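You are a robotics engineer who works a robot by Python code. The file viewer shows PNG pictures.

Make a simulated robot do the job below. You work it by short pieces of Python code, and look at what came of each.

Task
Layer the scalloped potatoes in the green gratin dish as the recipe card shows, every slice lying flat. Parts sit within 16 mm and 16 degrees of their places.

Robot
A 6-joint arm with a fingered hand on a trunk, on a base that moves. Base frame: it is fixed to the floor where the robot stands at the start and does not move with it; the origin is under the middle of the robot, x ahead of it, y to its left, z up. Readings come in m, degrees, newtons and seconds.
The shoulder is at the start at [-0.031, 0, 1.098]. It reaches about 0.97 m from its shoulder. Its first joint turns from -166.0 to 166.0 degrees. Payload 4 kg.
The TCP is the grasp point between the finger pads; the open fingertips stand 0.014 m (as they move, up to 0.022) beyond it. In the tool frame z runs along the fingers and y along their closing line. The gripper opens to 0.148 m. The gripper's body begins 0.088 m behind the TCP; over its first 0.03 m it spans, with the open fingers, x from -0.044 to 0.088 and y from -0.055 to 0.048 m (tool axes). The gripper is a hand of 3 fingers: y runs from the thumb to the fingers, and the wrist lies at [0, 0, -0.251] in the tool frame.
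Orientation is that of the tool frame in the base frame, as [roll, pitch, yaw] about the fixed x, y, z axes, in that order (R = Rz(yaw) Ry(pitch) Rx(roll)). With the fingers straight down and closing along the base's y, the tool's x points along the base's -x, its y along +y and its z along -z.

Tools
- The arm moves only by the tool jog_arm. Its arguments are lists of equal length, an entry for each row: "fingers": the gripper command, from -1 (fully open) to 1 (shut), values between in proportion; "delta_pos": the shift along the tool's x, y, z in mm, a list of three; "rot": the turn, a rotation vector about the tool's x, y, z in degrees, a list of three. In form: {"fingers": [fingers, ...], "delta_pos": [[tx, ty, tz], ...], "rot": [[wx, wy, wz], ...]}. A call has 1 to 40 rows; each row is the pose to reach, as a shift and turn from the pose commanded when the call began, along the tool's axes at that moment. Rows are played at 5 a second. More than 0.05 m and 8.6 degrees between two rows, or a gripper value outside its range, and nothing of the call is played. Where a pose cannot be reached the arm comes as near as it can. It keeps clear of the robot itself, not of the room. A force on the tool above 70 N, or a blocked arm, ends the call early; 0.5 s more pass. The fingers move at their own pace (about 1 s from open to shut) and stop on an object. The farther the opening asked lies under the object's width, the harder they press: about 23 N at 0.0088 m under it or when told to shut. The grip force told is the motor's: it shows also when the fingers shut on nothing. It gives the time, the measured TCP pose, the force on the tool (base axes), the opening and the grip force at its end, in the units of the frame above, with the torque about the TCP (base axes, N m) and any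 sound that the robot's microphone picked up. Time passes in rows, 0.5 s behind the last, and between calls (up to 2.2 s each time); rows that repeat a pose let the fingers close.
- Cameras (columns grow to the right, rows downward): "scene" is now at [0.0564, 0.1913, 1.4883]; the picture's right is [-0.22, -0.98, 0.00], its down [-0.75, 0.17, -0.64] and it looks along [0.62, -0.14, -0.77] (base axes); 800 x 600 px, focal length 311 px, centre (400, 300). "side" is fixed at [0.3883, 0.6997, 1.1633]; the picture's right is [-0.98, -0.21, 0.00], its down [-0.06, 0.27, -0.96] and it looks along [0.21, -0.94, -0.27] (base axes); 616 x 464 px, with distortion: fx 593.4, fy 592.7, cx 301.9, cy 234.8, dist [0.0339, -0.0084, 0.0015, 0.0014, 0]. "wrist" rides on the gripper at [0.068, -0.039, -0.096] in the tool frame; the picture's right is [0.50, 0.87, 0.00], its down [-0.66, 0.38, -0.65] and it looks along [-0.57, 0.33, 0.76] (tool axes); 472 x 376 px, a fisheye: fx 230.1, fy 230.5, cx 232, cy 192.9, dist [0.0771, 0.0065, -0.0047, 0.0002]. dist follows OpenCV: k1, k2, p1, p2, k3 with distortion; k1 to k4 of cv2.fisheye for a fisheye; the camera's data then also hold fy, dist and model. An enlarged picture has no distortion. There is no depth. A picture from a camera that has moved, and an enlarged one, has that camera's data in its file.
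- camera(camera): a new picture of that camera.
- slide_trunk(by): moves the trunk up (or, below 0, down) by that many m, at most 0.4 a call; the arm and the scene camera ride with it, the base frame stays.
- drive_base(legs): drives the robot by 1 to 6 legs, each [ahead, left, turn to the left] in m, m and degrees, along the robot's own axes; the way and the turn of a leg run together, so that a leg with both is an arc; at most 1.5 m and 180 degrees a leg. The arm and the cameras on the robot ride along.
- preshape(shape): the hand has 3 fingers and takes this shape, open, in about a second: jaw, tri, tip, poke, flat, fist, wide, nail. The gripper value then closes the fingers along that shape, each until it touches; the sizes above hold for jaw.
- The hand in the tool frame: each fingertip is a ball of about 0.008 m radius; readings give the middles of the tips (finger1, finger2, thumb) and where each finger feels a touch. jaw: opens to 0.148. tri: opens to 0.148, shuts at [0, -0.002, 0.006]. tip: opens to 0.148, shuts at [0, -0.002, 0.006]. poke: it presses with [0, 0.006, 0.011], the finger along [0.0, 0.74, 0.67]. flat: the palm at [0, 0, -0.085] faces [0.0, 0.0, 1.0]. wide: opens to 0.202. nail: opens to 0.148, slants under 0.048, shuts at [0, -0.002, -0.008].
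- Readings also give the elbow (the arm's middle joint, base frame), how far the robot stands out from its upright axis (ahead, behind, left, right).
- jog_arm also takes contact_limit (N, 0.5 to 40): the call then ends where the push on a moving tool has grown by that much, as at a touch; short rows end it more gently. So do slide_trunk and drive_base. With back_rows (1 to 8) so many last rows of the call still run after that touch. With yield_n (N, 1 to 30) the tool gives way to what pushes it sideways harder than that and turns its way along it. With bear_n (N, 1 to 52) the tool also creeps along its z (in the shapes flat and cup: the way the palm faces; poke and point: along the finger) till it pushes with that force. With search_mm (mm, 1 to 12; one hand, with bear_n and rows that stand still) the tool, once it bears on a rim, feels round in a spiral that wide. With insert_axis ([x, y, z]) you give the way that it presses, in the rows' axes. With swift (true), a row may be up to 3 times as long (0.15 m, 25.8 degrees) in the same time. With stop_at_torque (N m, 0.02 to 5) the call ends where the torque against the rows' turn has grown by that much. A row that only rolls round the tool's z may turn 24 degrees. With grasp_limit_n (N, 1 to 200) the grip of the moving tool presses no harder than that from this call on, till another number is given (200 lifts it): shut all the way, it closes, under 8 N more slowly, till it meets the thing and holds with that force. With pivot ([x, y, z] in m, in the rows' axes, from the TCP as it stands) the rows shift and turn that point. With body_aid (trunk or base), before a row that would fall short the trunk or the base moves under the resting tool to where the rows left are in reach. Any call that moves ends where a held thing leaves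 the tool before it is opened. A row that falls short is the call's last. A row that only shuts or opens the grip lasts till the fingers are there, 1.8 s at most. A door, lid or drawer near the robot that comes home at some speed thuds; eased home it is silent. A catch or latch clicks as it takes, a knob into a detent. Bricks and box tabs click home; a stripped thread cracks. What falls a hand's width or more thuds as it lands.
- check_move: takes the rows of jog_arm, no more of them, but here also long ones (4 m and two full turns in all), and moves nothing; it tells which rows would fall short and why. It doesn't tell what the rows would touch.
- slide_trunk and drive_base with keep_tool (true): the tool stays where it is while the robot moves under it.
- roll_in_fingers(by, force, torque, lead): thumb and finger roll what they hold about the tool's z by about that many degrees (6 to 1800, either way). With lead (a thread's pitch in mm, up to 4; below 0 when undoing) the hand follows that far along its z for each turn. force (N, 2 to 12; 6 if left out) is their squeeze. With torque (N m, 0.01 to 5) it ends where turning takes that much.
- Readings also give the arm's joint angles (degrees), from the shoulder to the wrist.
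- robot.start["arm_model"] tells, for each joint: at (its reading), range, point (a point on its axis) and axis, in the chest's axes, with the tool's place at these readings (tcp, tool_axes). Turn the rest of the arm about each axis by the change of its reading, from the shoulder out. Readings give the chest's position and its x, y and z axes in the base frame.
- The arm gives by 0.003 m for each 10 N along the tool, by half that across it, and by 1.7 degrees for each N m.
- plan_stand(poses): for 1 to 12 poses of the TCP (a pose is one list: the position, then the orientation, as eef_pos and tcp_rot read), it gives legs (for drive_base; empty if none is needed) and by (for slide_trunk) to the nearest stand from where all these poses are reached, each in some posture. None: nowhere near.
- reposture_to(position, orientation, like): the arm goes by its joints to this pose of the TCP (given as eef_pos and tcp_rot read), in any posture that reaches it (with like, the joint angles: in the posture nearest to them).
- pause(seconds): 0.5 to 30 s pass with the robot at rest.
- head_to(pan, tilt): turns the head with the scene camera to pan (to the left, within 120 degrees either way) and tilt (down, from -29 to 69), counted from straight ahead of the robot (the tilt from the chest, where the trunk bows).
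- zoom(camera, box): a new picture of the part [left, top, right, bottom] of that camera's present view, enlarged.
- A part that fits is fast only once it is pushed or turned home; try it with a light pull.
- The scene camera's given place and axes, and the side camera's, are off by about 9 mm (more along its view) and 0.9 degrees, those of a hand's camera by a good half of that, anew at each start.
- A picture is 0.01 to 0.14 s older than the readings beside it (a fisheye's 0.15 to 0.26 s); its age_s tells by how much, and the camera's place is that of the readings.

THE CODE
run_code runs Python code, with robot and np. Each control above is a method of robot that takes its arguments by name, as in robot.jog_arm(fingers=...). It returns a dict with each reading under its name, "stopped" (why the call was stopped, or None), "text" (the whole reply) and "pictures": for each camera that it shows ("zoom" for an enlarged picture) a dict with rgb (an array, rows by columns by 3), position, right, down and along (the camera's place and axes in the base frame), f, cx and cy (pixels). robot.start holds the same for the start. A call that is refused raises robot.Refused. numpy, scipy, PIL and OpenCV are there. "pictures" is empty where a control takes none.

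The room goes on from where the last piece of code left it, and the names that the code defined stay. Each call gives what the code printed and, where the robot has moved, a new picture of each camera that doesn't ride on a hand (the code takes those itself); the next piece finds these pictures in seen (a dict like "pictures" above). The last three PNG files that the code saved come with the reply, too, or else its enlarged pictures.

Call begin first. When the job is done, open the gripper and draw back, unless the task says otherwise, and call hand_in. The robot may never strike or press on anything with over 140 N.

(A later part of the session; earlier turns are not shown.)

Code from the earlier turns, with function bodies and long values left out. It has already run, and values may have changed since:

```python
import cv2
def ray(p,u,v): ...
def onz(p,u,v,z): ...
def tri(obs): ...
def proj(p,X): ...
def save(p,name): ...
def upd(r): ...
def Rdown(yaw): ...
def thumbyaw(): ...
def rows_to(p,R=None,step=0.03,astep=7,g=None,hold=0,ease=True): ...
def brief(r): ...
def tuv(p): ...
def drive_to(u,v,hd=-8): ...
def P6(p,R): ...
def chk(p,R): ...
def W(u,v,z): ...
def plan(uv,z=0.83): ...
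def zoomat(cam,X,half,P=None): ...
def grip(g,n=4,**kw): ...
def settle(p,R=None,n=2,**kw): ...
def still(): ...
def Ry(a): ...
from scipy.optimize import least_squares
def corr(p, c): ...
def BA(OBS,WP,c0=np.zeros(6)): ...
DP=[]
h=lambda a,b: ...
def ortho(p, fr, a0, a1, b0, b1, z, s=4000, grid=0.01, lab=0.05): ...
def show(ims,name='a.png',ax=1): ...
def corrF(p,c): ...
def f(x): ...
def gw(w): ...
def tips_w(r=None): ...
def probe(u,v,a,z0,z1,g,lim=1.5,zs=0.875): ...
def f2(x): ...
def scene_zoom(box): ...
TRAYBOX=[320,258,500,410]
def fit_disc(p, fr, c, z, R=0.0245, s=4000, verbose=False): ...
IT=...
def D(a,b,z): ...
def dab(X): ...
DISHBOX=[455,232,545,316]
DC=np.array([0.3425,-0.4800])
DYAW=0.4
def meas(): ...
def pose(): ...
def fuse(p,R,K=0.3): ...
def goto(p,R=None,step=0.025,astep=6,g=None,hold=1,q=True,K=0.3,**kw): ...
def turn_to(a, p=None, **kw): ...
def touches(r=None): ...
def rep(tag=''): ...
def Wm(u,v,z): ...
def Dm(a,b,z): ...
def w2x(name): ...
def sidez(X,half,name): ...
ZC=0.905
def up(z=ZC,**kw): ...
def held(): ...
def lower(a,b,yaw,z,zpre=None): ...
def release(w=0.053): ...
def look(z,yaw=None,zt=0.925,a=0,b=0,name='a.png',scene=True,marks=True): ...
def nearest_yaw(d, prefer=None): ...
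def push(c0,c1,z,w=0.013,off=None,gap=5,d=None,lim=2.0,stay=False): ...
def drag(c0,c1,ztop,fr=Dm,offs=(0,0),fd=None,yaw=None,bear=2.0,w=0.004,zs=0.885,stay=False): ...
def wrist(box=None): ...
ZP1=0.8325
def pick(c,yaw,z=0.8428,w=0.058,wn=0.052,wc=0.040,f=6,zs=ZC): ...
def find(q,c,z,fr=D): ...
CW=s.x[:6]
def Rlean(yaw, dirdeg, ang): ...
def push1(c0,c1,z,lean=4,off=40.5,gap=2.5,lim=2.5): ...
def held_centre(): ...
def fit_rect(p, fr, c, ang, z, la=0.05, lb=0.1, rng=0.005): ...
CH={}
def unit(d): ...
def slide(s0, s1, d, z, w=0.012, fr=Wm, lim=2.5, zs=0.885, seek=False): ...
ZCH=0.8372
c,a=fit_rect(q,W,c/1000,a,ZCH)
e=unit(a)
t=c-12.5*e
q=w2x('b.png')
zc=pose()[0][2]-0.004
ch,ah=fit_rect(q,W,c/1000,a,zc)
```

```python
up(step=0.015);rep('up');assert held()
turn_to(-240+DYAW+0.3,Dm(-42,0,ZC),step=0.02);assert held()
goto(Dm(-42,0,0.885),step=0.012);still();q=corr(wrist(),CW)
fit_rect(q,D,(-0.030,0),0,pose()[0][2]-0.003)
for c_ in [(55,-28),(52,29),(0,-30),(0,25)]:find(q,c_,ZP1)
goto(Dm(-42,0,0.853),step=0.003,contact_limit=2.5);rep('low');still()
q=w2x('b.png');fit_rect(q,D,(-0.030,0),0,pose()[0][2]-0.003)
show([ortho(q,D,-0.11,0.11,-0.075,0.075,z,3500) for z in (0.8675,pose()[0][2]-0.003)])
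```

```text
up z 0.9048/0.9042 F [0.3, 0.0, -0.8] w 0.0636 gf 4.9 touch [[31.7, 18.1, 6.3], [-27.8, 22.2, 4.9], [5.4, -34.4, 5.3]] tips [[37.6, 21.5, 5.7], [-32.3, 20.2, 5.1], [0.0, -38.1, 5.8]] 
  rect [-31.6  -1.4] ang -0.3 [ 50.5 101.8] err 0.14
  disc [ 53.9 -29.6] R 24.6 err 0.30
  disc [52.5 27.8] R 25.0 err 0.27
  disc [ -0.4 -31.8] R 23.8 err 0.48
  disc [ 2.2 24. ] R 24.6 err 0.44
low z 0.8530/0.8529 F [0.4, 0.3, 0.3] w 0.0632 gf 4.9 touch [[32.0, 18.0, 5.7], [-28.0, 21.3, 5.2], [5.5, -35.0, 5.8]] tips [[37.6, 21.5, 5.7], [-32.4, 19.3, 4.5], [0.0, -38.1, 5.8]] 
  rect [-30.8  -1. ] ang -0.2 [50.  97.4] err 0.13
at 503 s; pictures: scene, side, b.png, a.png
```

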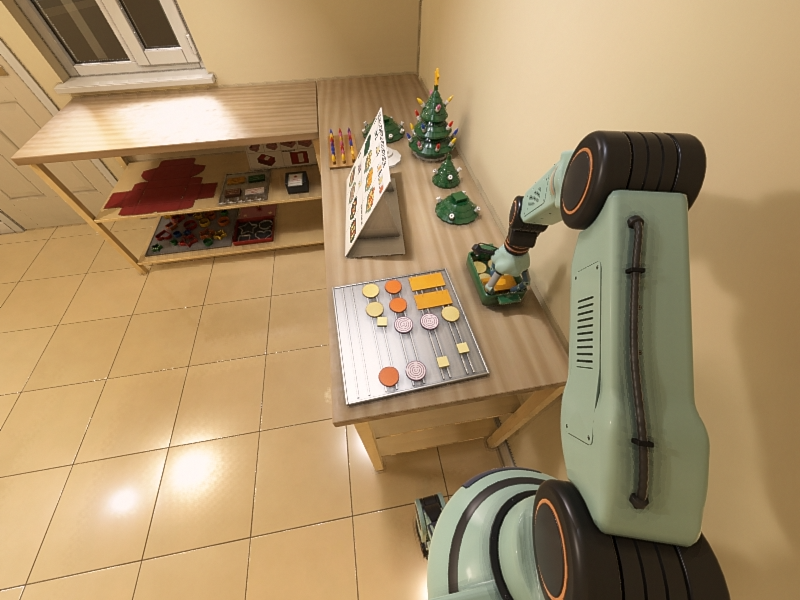

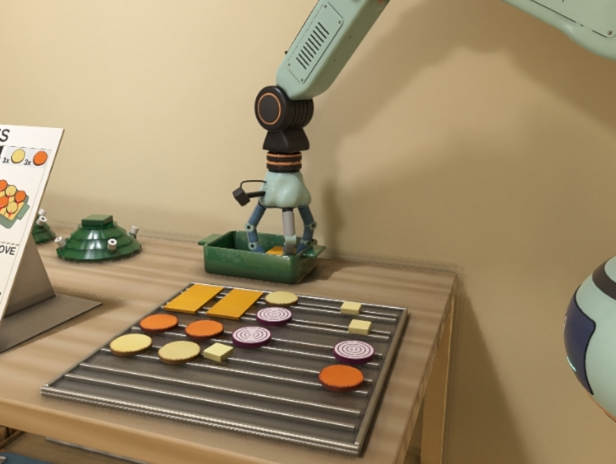

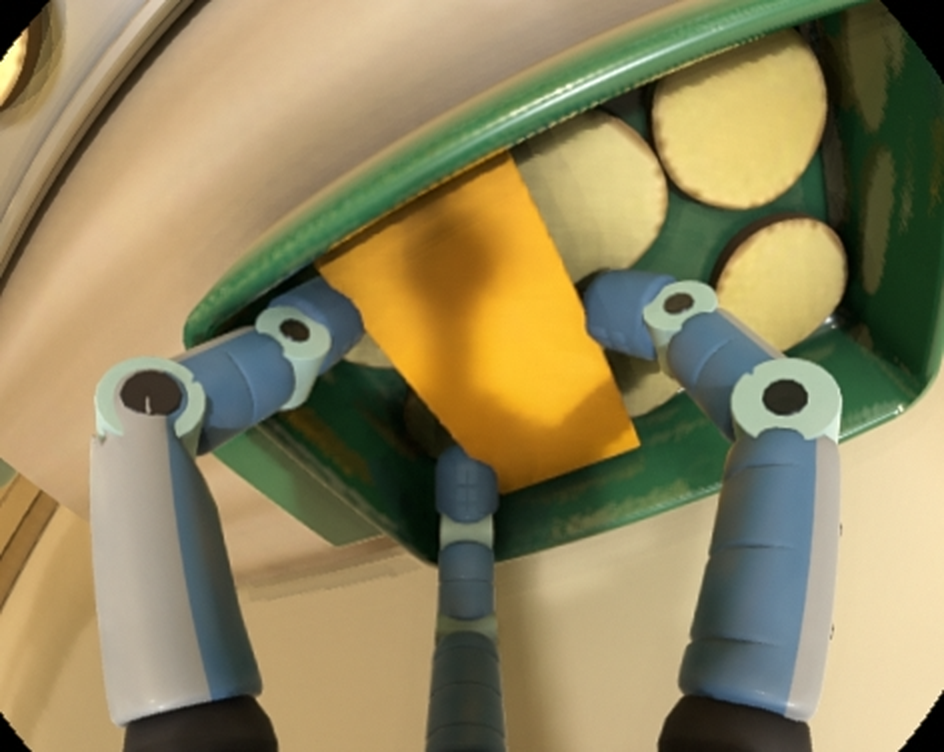

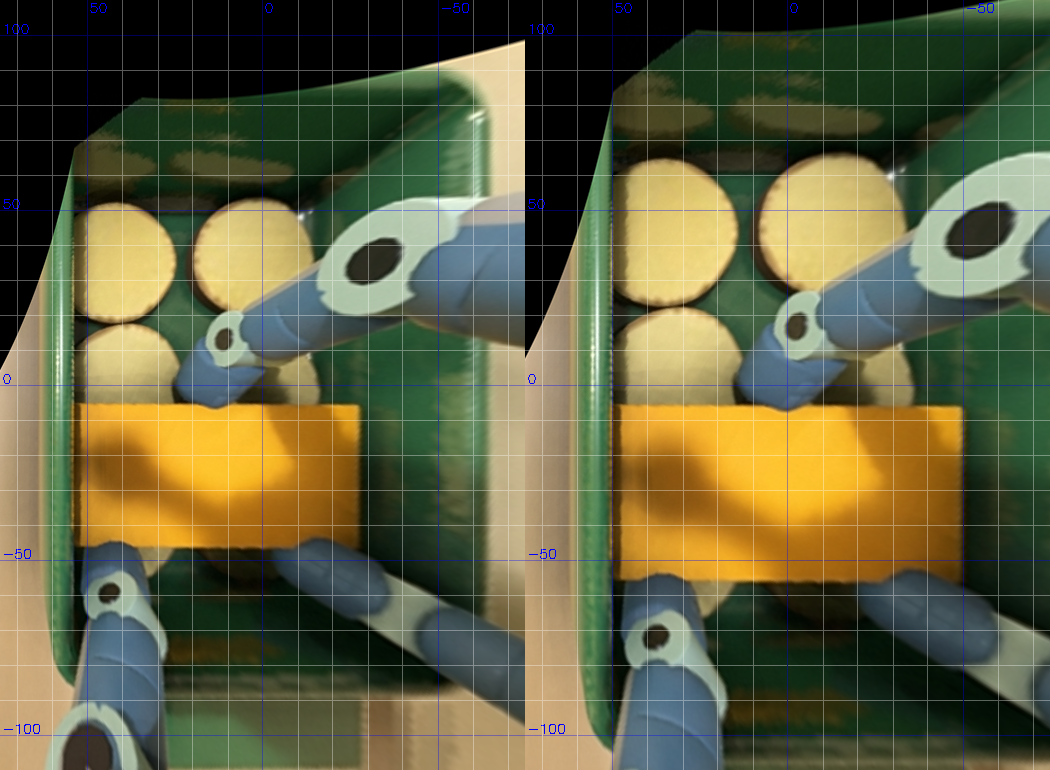

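```python
goto(Dm(-42,-0.7,0.852),step=0.002,contact_limit=2.5)
release(0.072)
L=look(0.8372,a=0,b=-8,yaw=-180)
c,a=fit_rect(L[0],D,(-0.031,0),0,0.8372)
```

```text
open z 0.8519/0.8520 F [1.3, 2.9, -0.7] w 0.0694 gf 0.1 touch [None, [-52.9, 34.8, -17.9], [4.2, -59.1, -17.9]] tips [[38.4, 22.0, 6.5], [-35.3, 19.6, 5.1], [0.2, -41.1, 6.7]] 
  rect [-28.9  -1.3] ang 2.1 [ 50.1 102.8] err 0.14
at 511 s; pictures: scene, side, a.png
```

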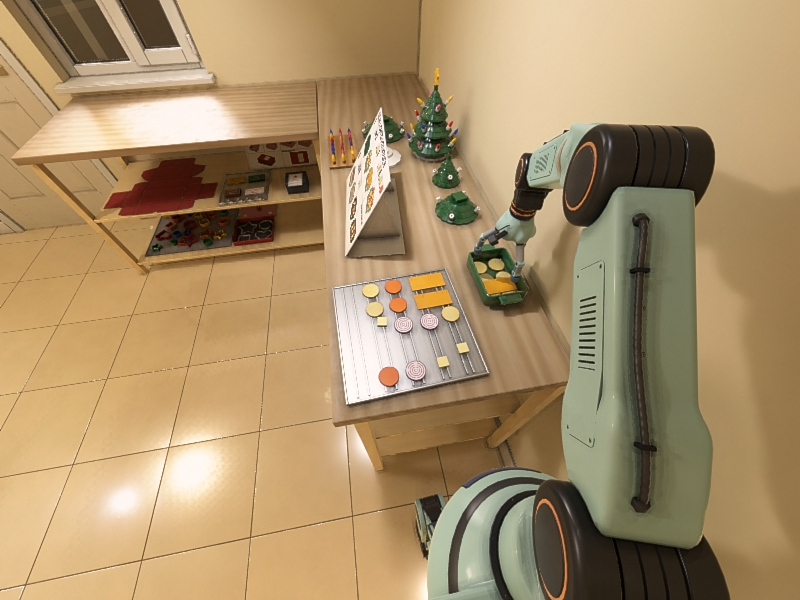

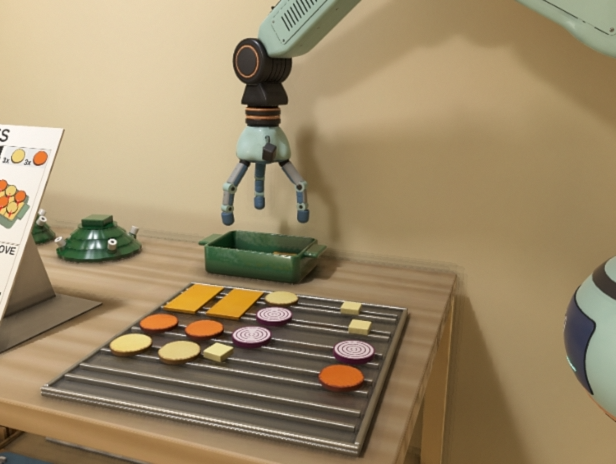

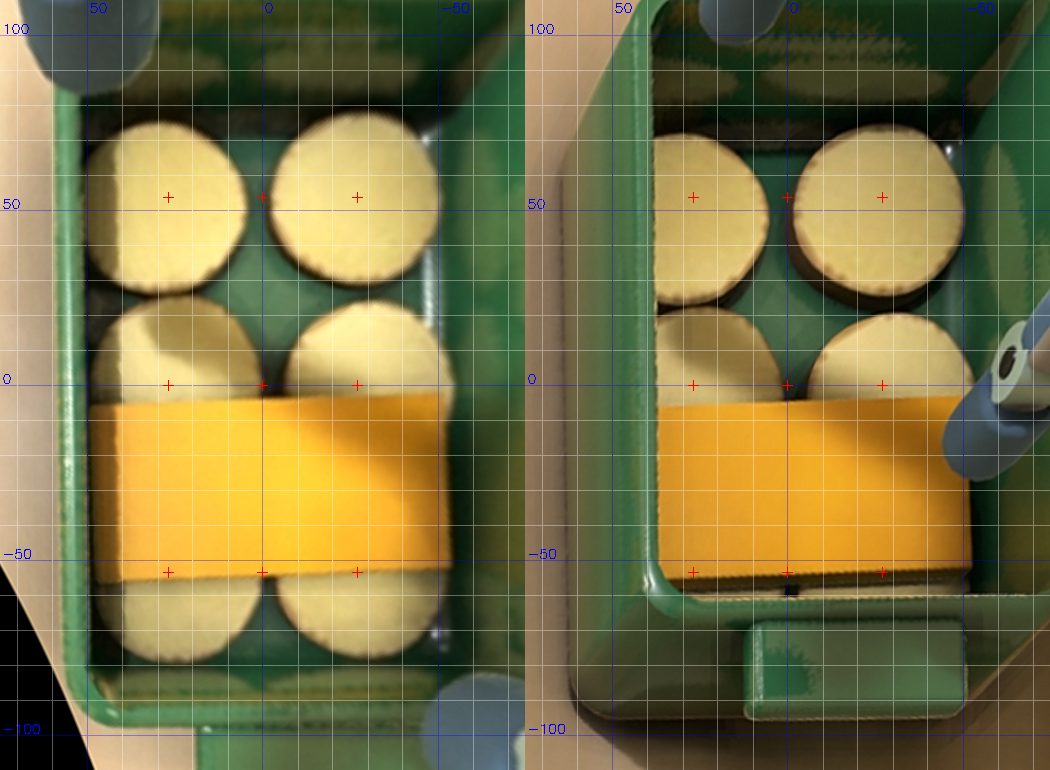

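```python
ZR=0.8678
def fit_dish(p,update=False,verbose=True):
    segs=[((-72,-61),(72,-61),(0,-1)),((-72,61),(72,61),(0,1))]
    for sg in(1,-1):
        segs+=[((sg*89,-48),(sg*89,-34),(sg,0)),((sg*89,34),(sg*89,48),(sg,0)),((sg*111.3,-24),(sg*111.3,24),(sg,0)),((sg*94,-29),(sg*107,-29),(0,-1)),((sg*94,29),(sg*107,29),(0,1))]
    cam=dab(p['position'])*1000;rgb=p['rgb'].astype(np.float32);gr=(rgb[...,1]-rgb[...,0])/(rgb[...,1]+rgb[...,0]+20)
    P=[];N=[];O=[];rs=np.arange(-7,7,0.2)
    o=Dm(0,0,ZR);ea=Dm(1,0,ZR)-o;eb=Dm(0,1,ZR)-o
    for s0,s1,nn in segs:
        s0,s1,nn=map(lambda x:np.array(x,float),(s0,s1,nn))
        if (cam-s0)@nn>0:continue
        for t in np.linspace(0,1,int(np.linalg.norm(s1-s0)/3)+1):
            x=s0+t*(s1-s0);Q=x+rs[:,None]*nn
            uv=proj(p,o+Q[:,:1]*ea+Q[:,1:]*eb).astype(np.float32)
            if uv.min()<1 or uv[:,0].max()>rgb.shape[1]-2 or uv[:,1].max()>rgb.shape[0]-2:continue
            g=cv2.remap(gr,uv[None,:,0],uv[None,:,1],cv2.INTER_LINEAR)[0];col=cv2.remap(rgb,uv[None,:,0],uv[None,:,1],cv2.INTER_LINEAR)[0]
            if g[-5:].mean()>-0.02 or g.max()<0.04 or (col[:,2]>col[:,1]).any():continue
            thr=0.5*(g[-5:].mean()+min(g.max(),0.12));k=np.nonzero(g>thr)[0][-1]
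            P.append(x);N.append(nn);O.append(rs[k])
    P,N,O=map(np.array,(P,N,O))
    def res(y):return ((y[:2]+np.radians(y[2])*np.stack([-P[:,1],P[:,0]],1))*N).sum(1)-O
    sol=least_squares(res,np.zeros(3),loss='cauchy',f_scale=0.7)
    if verbose:print('  dish shift',sol.x[:2].round(1),'turn %.2f'%sol.x[2],'n',len(P),'err %.2f'%np.median(abs(sol.fun)))
    return sol.x
for q in [corr(p,CW) for p in DP]:fit_dish(q)
print('now');[fit_dish(q) for q in L]
goto(W(0.2,-0.33,0.95));zd=scene_zoom(DISHBOX);fit_dish(zd)
show([ortho(q,D,-0.12,0.12,-0.075,0.075,ZR,3000) for q in [L[0],zd]])
```

```text
dish shift [ 1.4 -0.1] turn -0.32 n 109 err 0.29
  dish shift [-0.1 -2.7] turn 0.04 n 85 err 0.24
  dish shift [0.9 0.3] turn -0.16 n 127 err 0.16
now
  dish shift [ 1.4 -3.2] turn 0.86 n 100 err 0.16
  dish shift [-1.  -1.9] turn 0.88 n 52 err 0.10
  dish shift [ 0.  -2.1] turn 0.95 n 50 err 0.05
at 513 s; pictures: scene, side, a.png
```

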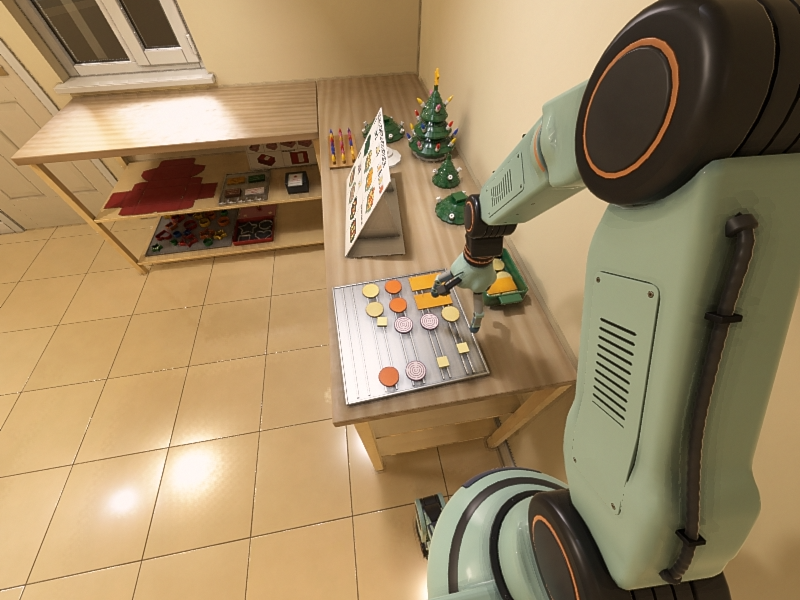

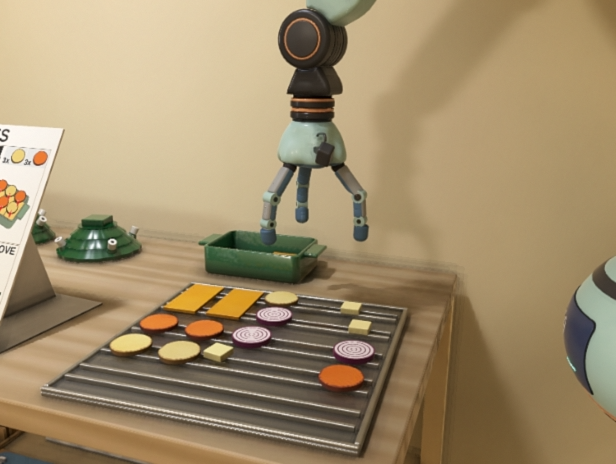

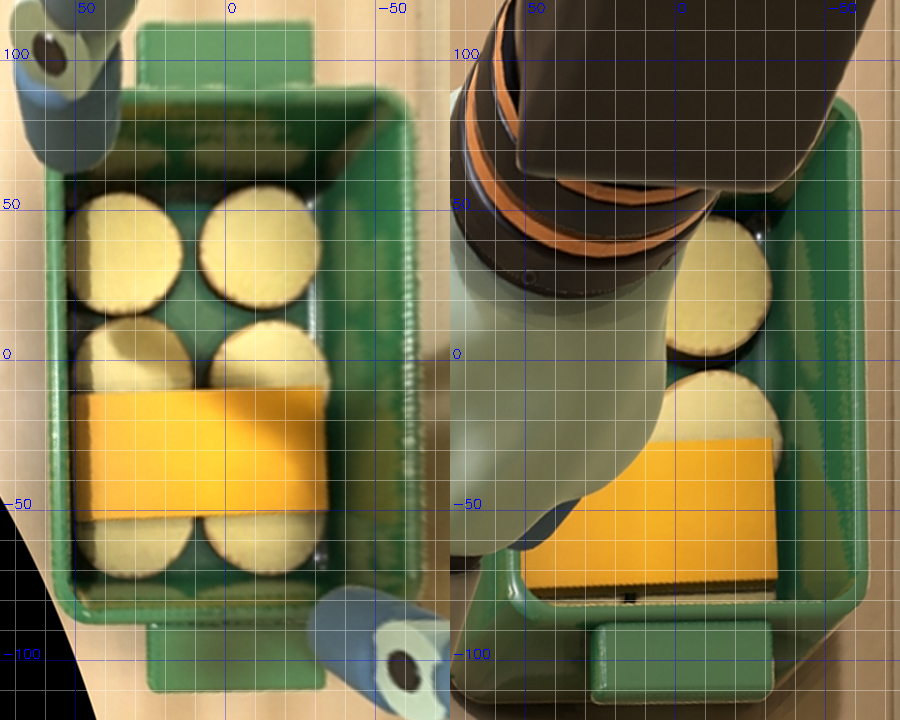

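```python
ZR=0.869;DC=DC+[0.0004,-0.0012];DYAW=1.3
def dlook(z,**kw):
    L=look(z,a=kw.pop('a',0),b=-8,yaw=-180,**kw);sh=fit_dish(L[0]);fit_dish(L[1]);return L,sh
c,a=fit_rect(L[0],D,(-0.029,0),1,0.8372)
turn_to(-200,Dm(10,0,0.91))
slide((16,0),(-55.5+25+9+7.5,0),180+DYAW,0.8494,w=0.02,fr=Dm)
L,sh=dlook(0.8372)
c,a=fit_rect(L[0],D,(-0.055,0),0,0.8372)
cs=[find(L[0],c,ZP1) for c in [(55,-28),(52,29),(0,-30),(1,25)]]
```

```text
rect [-29.3   0.4] ang 1.1 [ 50.  102.8] err 0.14
down z 0.8493/0.8492 F [-0.6, 0.4, 0.8] w 0.0216 gf 0.0 touch None tips [[16.4, 8.9, 4.6], [-15.8, 9.3, 5.1], [0.1, -17.4, 6.8]] 
pushed z 0.8497/0.8505 F [0.0, -0.6, -0.3] w 0.0216 gf 0.0 touch None tips [[16.4, 8.9, 4.6], [-15.8, 9.3, 5.1], [0.1, -17.4, 6.8]] 
  dish shift [0.9 0.1] turn 0.45 n 99 err 0.27
  dish shift [-2.5  0.1] turn -0.02 n 54 err 0.11
  rect [-55.2   0.5] ang 0.6 [ 50.  102.3] err 0.11
  disc [ 52.6 -27.8] R 24.4 err 0.28
  disc [50.6 29.4] R 24.6 err 0.27
  disc [ -2.  -31.1] R 24.4 err 0.24
  disc [ 0.3 24.9] R 24.5 err 0.21
at 530 s; pictures: scene, side, a.png
```

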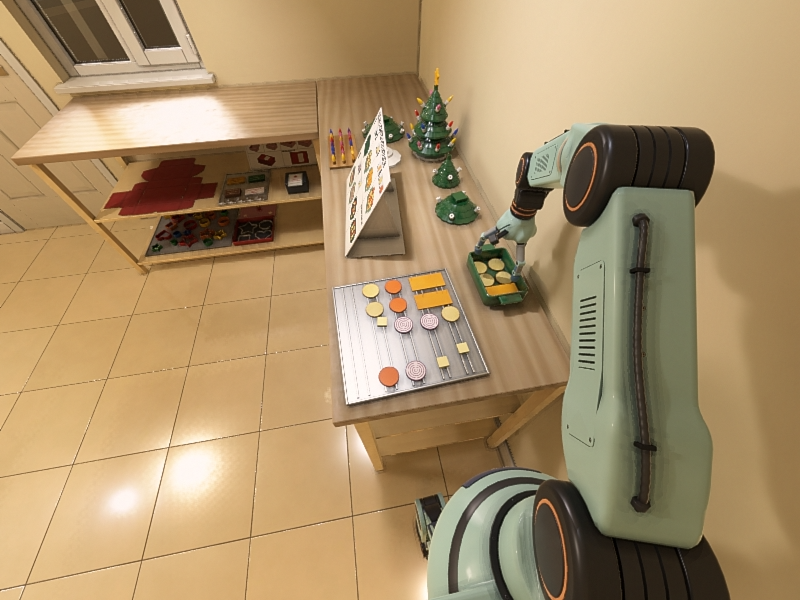

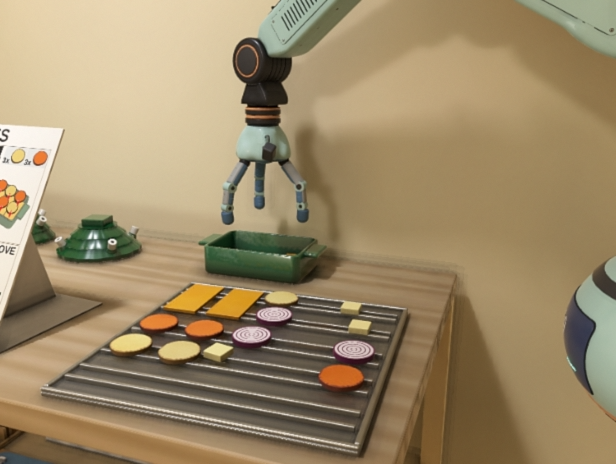

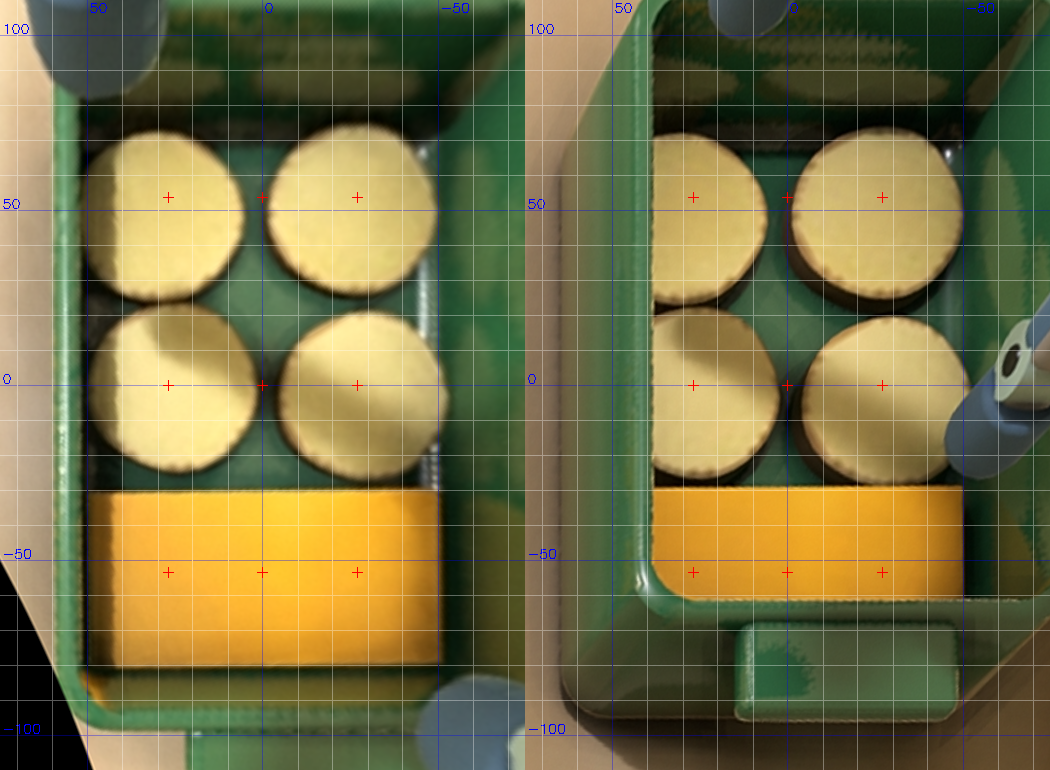

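```python
def row1(u):return np.array([u,-65.5+0.0524*(u-57)])
def park(c,z,yaw=-177):
    up(step=0.02);assert held();turn_to(yaw,Wm(*c,ZC));goto(Wm(*c,0.858),step=0.015)
    goto(Wm(*c,z),step=0.002,contact_limit=2.0);rep('parked');release(0.055);up(0.88,step=0.012)
ZT3=scene_zoom(TRAYBOX)
for k in ('O1','O2','O3'):IT[k]=find(ZT3,IT[k],0.842,W)
for k in ('P7','P8','P9','S1','S2','S3'):IT[k]=find(ZT3,IT[k],0.8405,W)
pick(IT['O3'],-147,z=0.8440,w=0.056)
zp=pose()[0][2]-0.008
IT['O3']=row1(130);park(IT['O3'],zp+0.0003)
```

```text
disc [  97.4 -194.8] R 23.9 err 0.25
  disc [ 228.7 -188.2] R 23.8 err 0.27
  disc [ 226.4 -258.6] R 23.2 err 0.10
  disc [ 290.7 -119.5] R 24.8 err 0.27
  disc [ 355.8 -116.1] R 24.5 err 0.33
  disc [ 240.8 -320.2] R 24.5 err 0.27
  disc [  93.4 -129.5] R 24.7 err 0.25
  disc [ 293.9 -185.2] R 24.7 err 0.27
  disc [ 359.7 -182.1] R 24.8 err 0.34
shut z 0.8439/0.8439 F [-0.4, -0.7, -0.3] w 0.0468 gf 6.4 touch [[21.2, 12.9, 6.2], [-22.0, 11.5, 5.9], [-1.4, -25.9, 6.2]] tips [[26.1, 14.6, 6.0], [-25.4, 14.9, 5.6], [-0.3, -31.2, 6.0]] 
lift z 0.8518/0.8517 F [0.2, 0.2, 0.3] w 0.0468 gf 6.0 touch [[21.8, 11.6, 5.7], [-22.3, 11.8, 6.4], [-1.6, -25.2, 6.0]] tips [[26.1, 14.6, 6.0], [-25.4, 14.9, 5.6], [-0.3, -31.2, 6.0]] 
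parked z 0.8442/0.8445 F [-0.2, -1.0, -0.4] w 0.0468 gf 6.2 touch [[20.6, 12.3, 5.3], [-22.3, 12.2, 6.5], [-1.2, -25.0, 4.6]] tips [[25.5, 14.9, 5.4], [-25.9, 15.1, 6.0], [0.0, -31.4, 4.8]] 
open z 0.8442/0.8447 F [-0.4, -0.2, 0.0] w 0.0551 gf 0.0 touch None tips [[30.5, 16.5, 6.3], [-30.6, 18.1, 6.0], [0.8, -35.3, 5.9]]
at 551 s; pictures: scene, side, 466_zoom.png
```

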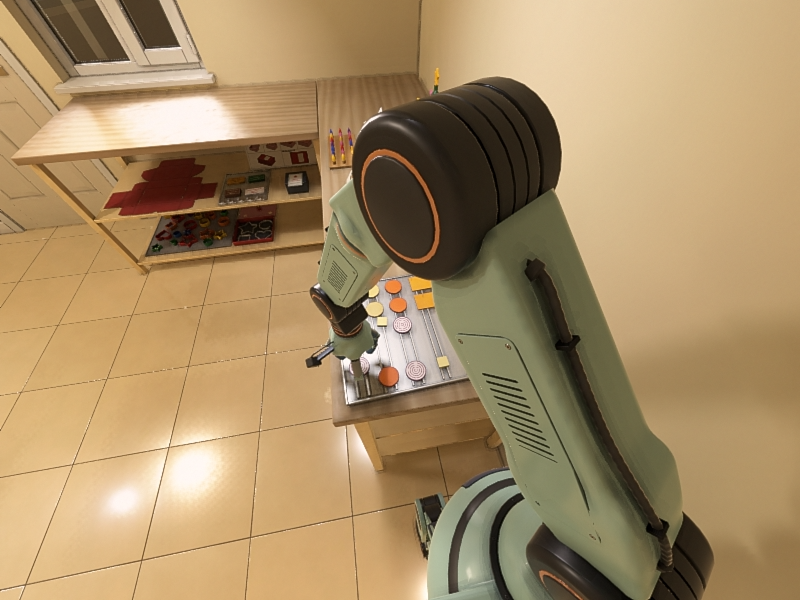

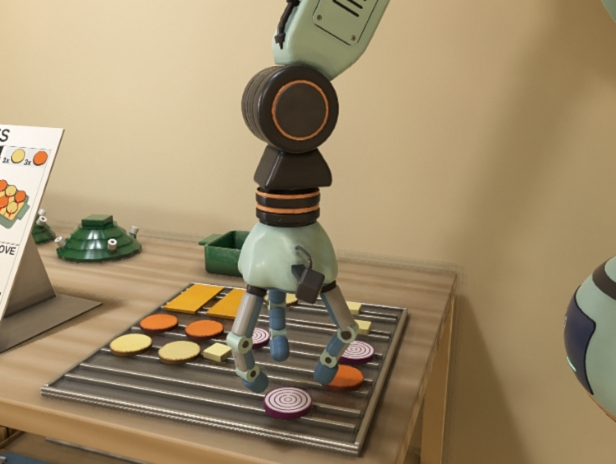

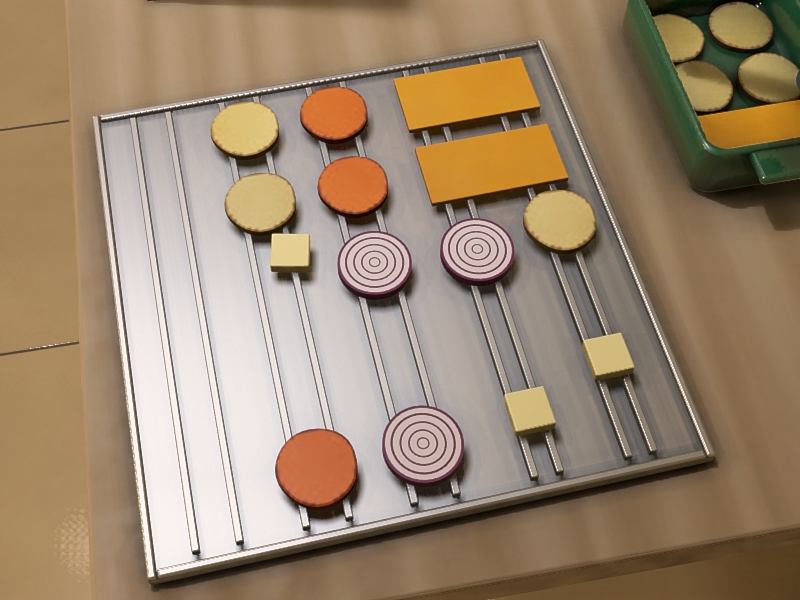

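```python
pick(IT['P9'],-158,z=0.8435,w=0.0555)
zp=pose()[0][2]-0.008
IT['P9']=row1(225);park(IT['P9'],zp+0.0003)
goto(W(0.33,-0.46,0.93));ZT3=scene_zoom(TRAYBOX)
ZCH=0.838
for k,c,a in [('C2',(297,-285),3),('C3',(362,-282),3)]:CH[k]=fit_rect(ZT3,W,np.array(c)/1000,a,ZCH)
show(ortho(ZT3,W,0.04,0.42,-0.37,-0.0,0.8335,2500),'c.png')
```

```text
shut z 0.8440/0.8451 F [-1.4, -2.9, 1.6] w 0.0464 gf 5.8 touch [[21.3, 10.6, 5.8], [-21.5, 10.4, 6.0], [2.6, -29.2, 9.1]] tips [[26.8, 15.2, 6.3], [-25.2, 13.1, 5.3], [0.2, -33.5, 6.3]] 
lift z 0.8519/0.8517 F [-0.5, -0.3, 0.5] w 0.046 gf 6.1 touch [[20.7, 11.8, 7.1], [-20.7, 11.3, 6.2], [1.0, -26.3, 5.4]] tips [[26.8, 15.2, 6.3], [-26.2, 15.3, 6.8], [-0.4, -32.1, 6.2]] 
parked z 0.8442/0.8442 F [-1.4, -0.4, 1.3] w 0.0452 gf 5.5 touch [[21.9, 12.5, 6.2], [-19.9, 12.1, 6.5], [0.0, -26.0, 5.8]] tips [[26.8, 15.2, 6.3], [-25.1, 15.6, 6.2], [-0.4, -32.1, 6.2]] 
open z 0.8442/0.8441 F [0.6, -0.3, -0.6] w 0.0557 gf 0.1 touch None tips [[30.7, 18.3, 5.0], [-30.0, 17.7, 6.5], [-0.1, -35.1, 5.8]] 
  rect [ 297.6 -284.6] ang 2.9 [49.5 99.3] err 0.18
  rect [ 363.4 -281.3] ang 2.9 [49.6 99.2] err 0.13
at 578 s; pictures: scene, side, c.png
```

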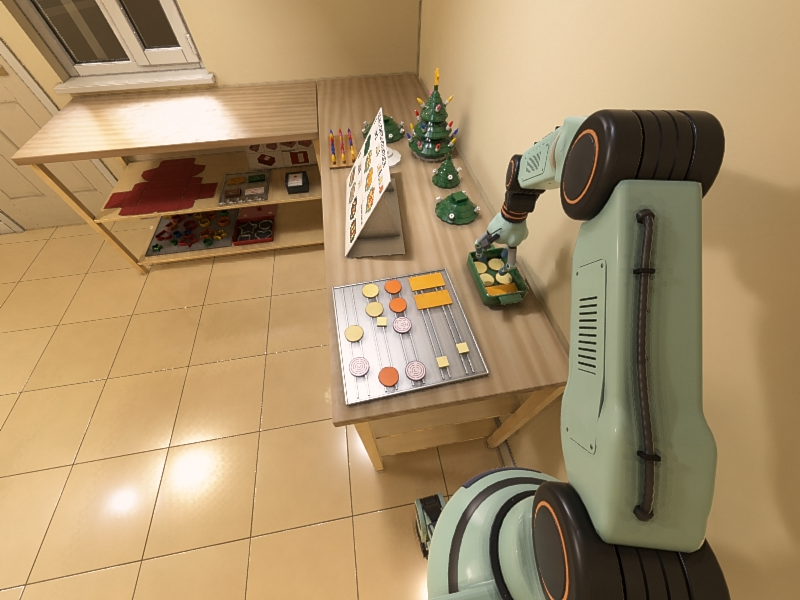

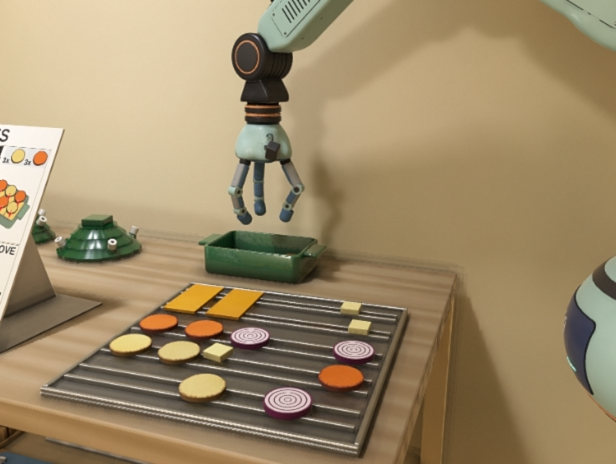

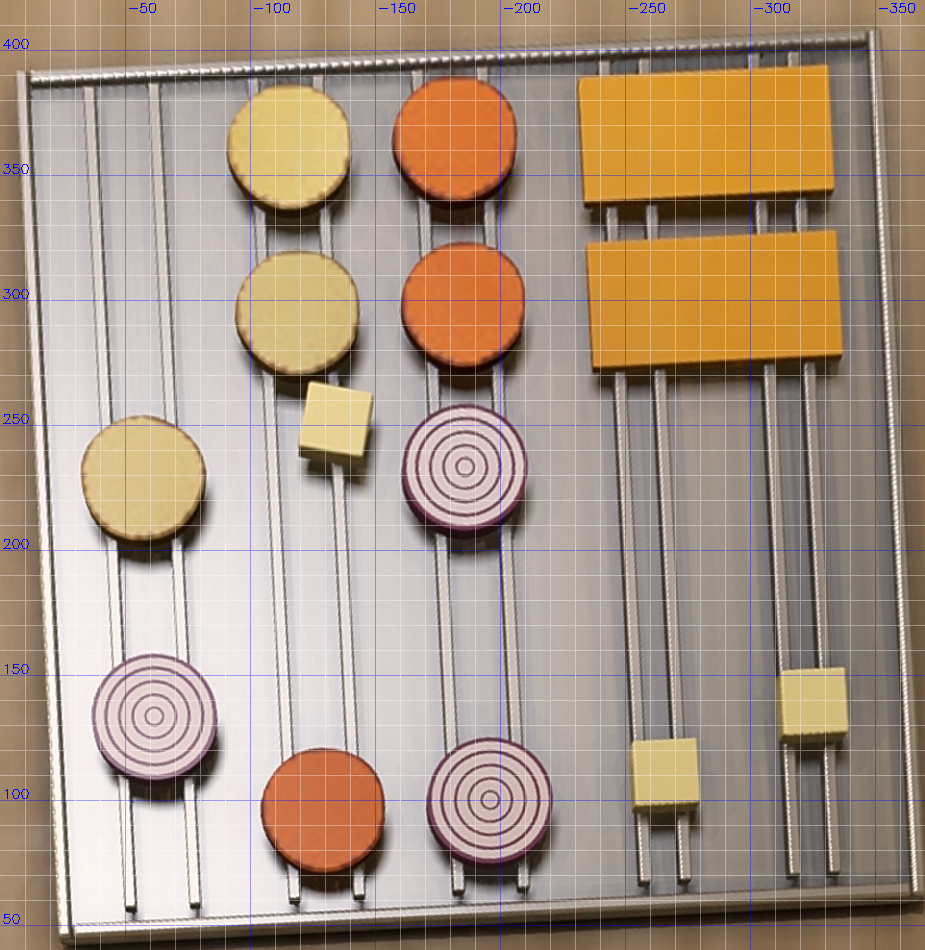

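```python
c,a=CH['C2'];e=unit(a);gapc=(CH['C2'][0]+CH['C3'][0])/2;t=gapc-23*e
turn_to(a-180,Wm(*t,ZC),g=gw(0.076));goto(Wm(*t,0.860),step=0.015)
goto(Wm(*t,0.8478),step=0.0015,contact_limit=2.0);rep('down')
z=max(pose()[0][2],0.8483);print(z)
if z<0.8505:
    goto(Wm(*(t-10*e),z),step=0.002,contact_limit=2.5);rep('moved')
still();w2x('a.png')
```

```text
down z 0.8478/0.8479 F [0.5, 0.2, -0.2] w 0.0758 gf 0.1 touch None tips [[39.7, 23.7, 6.3], [-40.1, 22.8, 6.5], [-0.6, -46.1, 5.5]] 
0.8483
moved z 0.8485/0.8490 F [0.7, -0.4, -0.1] w 0.0759 gf 0.1 touch None tips [[39.7, 23.7, 6.3], [-40.1, 22.8, 6.5], [-0.6, -46.1, 5.5]]
at 586 s; pictures: scene, side, a.png
```

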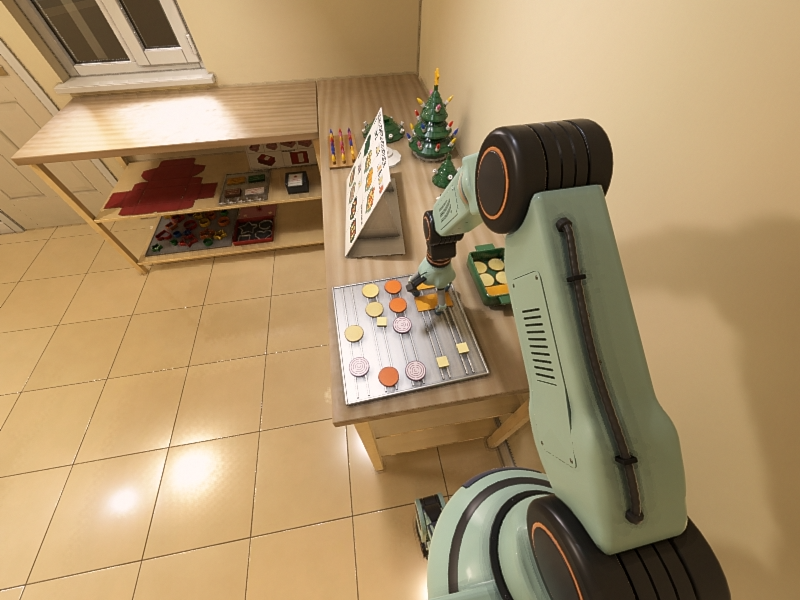

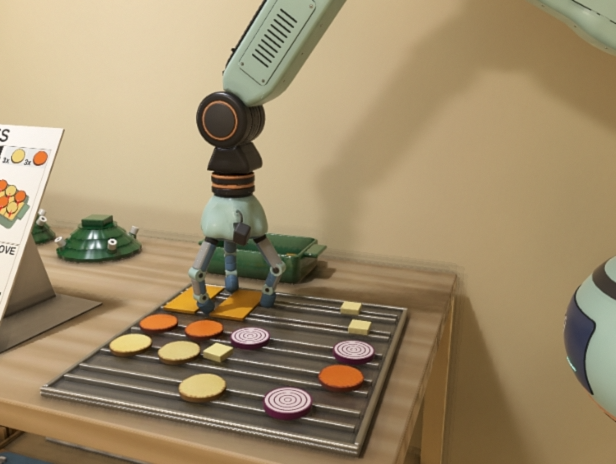

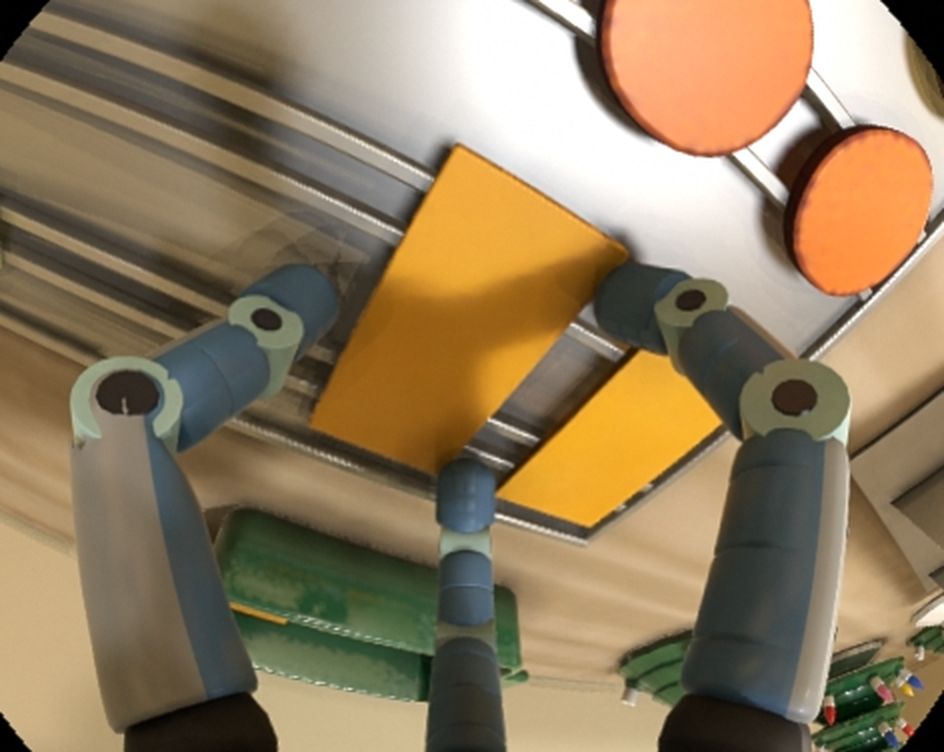

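```python
def draw(t,e,dist,z):
    for i in range(3):
        r=goto(Wm(*(t-dist*e),z),step=0.004,contact_limit=2.5)
        if np.linalg.norm(pose()[0]-Wm(*(t-dist*e),z))<0.001:break
        rep('stopped')
        if touches() is not None:break
    rep('drawn');goto(Wm(*(tuv(pose()[0])*1000+2*e),z+0.002),hold=0);up(0.885,step=0.012);still()
draw(t,e,117.5,z)
q=corr(wrist(),CW);c,a=fit_rect(q,W,(c-116*e)/1000,a,ZCH)
show(ortho(q,W,0.08,0.30,-0.37,-0.1,0.838,3000),'c.png')
```

```text
drawn z 0.8484/0.8487 F [0.1, -0.8, -0.2] w 0.0759 gf 0.0 touch None tips [[39.7, 23.7, 6.3], [-40.1, 22.8, 6.5], [-0.6, -46.1, 5.5]] 
  rect [ 181.8 -289. ] ang 2.5 [ 50.2 101.2] err 0.12
at 594 s; pictures: scene, side, c.png
```

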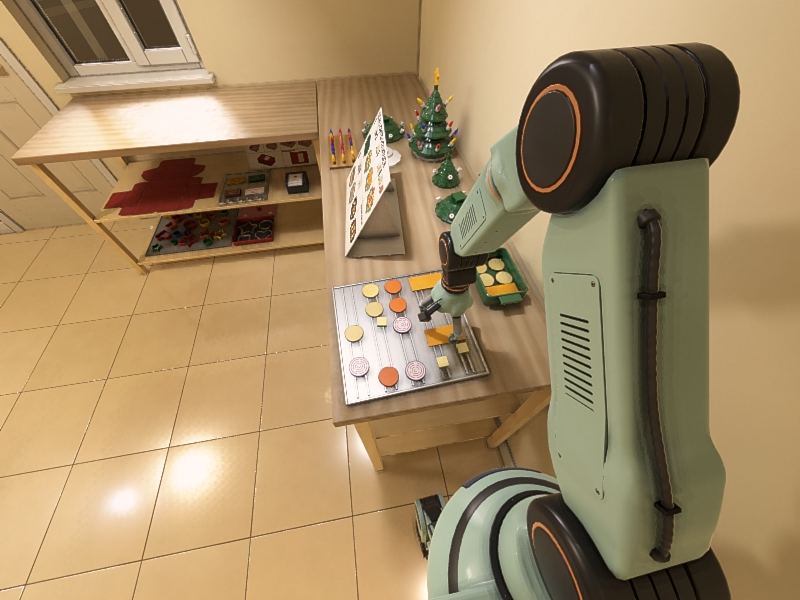

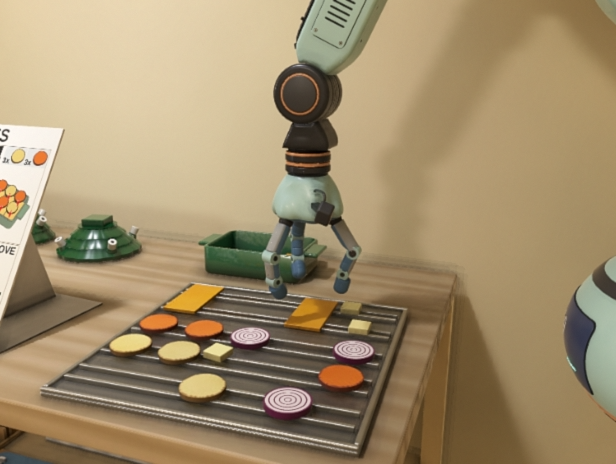

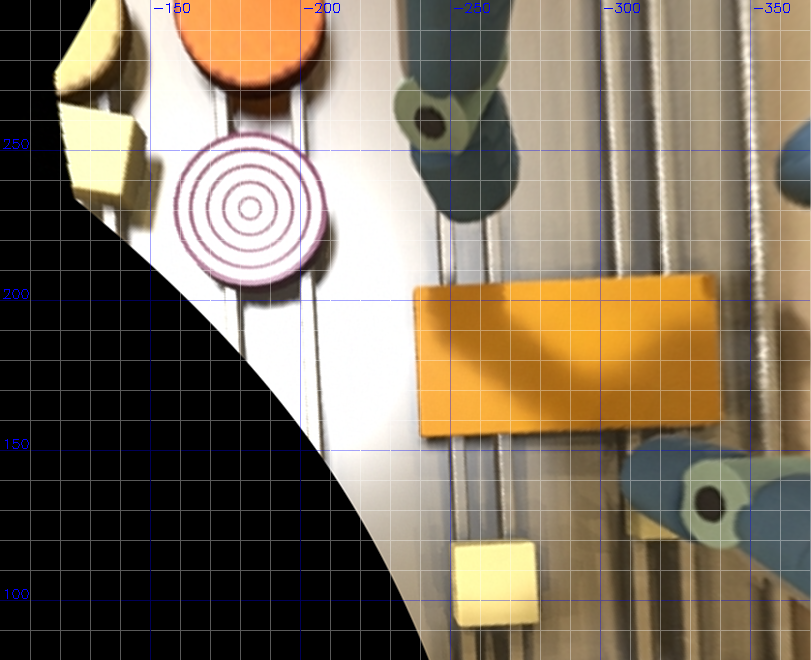

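```python
def cheese_over(c,a):
    e=unit(a+90);tg=np.array([170,-191.0])
    slide(c-e*(50+7+9+4),tg-e*(50+7+7.5),a+90,0.8490)
    turn_to(-177,Wm(182,-191,0.89),g=gw(0.076));still()
    q=corr(wrist(),CW);c,a=fit_rect(q,W,tg/1000,a,ZCH)
    show(ortho(q,W,0.08,0.30,-0.30,-0.1,0.8335,3000),'c.png');return c,a
c,a=cheese_over(c,a)
```

```text
down z 0.8489/0.8487 F [0.7, -0.1, -0.1] w 0.0117 gf 0.0 touch None tips [[11.6, 6.5, 5.5], [-12.2, 7.4, 6.7], [0.5, -14.0, 6.0]] 
pushed z 0.8492/0.8496 F [-0.1, -0.6, -0.1] w 0.0117 gf 0.0 touch None tips [[11.6, 6.5, 5.5], [-12.2, 7.4, 6.7], [0.5, -14.0, 6.0]] 
  rect [ 171.4 -190.3] ang 2.2 [ 49.  103.6] err 0.24
at 612 s; pictures: scene, side, c.png
```

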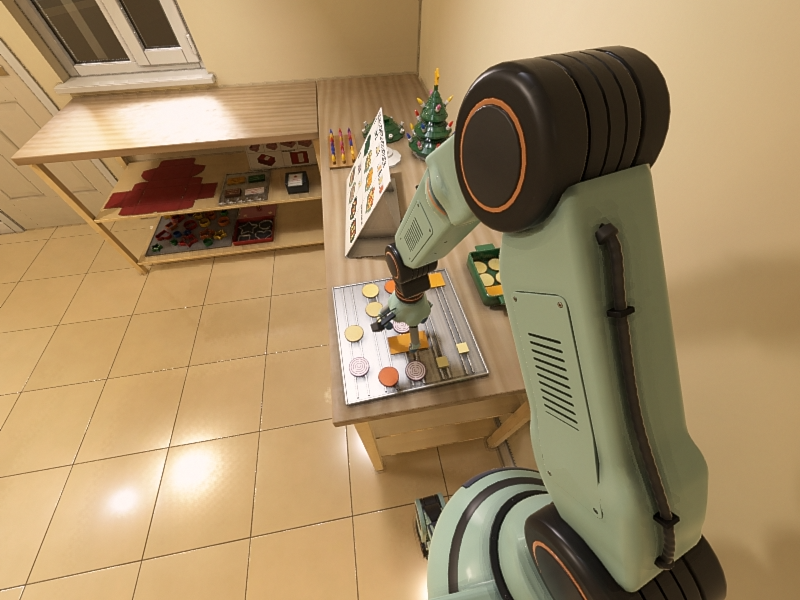

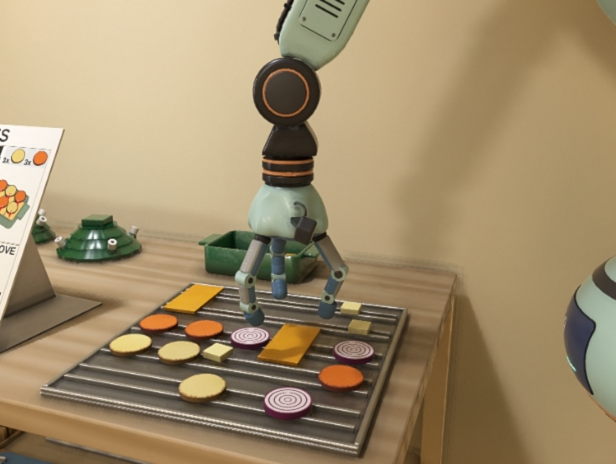

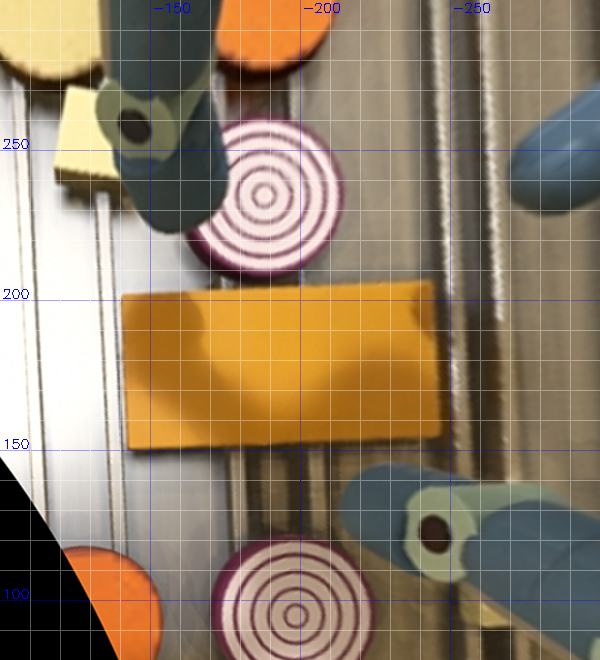

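```python
q=corr(wrist(),CW);c,a=fit_rect(q,W,(0.177,-0.192),2.5,ZCH)
def cheese_pick(c,a):
    e=unit(a);t=c+11.5*e;print('single tip',t-46*e)
    turn_to(a-180,Wm(*t,0.875),g=gw(0.076));goto(Wm(*t,0.856),step=0.012)
    goto(Wm(*t,0.8408),step=0.002,contact_limit=2.5);rep('down')
    if pose()[0][2]>0.8425:raise RuntimeError('not deep')
    grip(gw(0.060),6,grasp_limit_n=5);rep('shut')
    goto(pose()[0]+[0,0,0.006],step=0.003);rep('lift')
    upd(robot.pause(seconds=2));rep('wait')
    q=w2x('b.png');ch,ah=fit_rect(q,W,c/1000,a,pose()[0][2]-0.003)
    off=ch-tuv(pose()[0])*1000;print('offset in hand',off@e,off@unit(a+90),'angle',ah-a);return off@e,off@unit(a+90),ah-a
HO=cheese_pick(c,a)
```

```text
rect [ 177.2 -192.3] ang 2.5 [ 50.4 108.2] err 0.16
single tip [ 142.7824 -193.8524]
down z 0.8409/0.8412 F [0.4, -0.2, 0.6] w 0.0766 gf 0.0 touch [None, [-41.0, 23.2, 15.1], None] tips [[40.5, 23.3, 6.3], [-39.9, 23.1, 5.7], [-0.7, -47.5, 6.1]] 
shut z 0.8409/0.8410 F [0.2, -1.0, -1.1] w 0.062 gf 5.1 touch [[31.7, 16.4, 6.3], [-32.7, 16.0, 6.1], [0.3, -34.3, 5.7]] tips [[32.3, 18.9, 5.8], [-32.4, 19.1, 6.2], [0.1, -39.7, 6.0]] 
lift z 0.8468/0.8464 F [0.1, -0.1, -0.2] w 0.0624 gf 5.4 touch [[32.5, 15.7, 6.0], [-31.8, 15.0, 4.9], [-0.6, -34.4, 6.0]] tips [[30.8, 18.6, 6.8], [-32.8, 17.9, 4.4], [-0.1, -40.9, 5.9]] 
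wait z 0.8468/0.8462 F [-0.3, 0.3, -0.3] w 0.0624 gf 4.9 touch [[32.6, 15.2, 5.5], [-32.1, 15.3, 4.8], [-0.4, -34.3, 5.8]] tips [[30.8, 18.6, 6.8], [-32.8, 17.9, 4.4], [-0.1, -40.9, 5.9]] 
  rect [ 179.4 -190.3] ang 2.3 [ 50.4 105.3] err 0.18
offset in hand -8.882322819866976 1.696105397431223 angle -0.18342958669937115
at 621 s; pictures: scene, side, b.png
```

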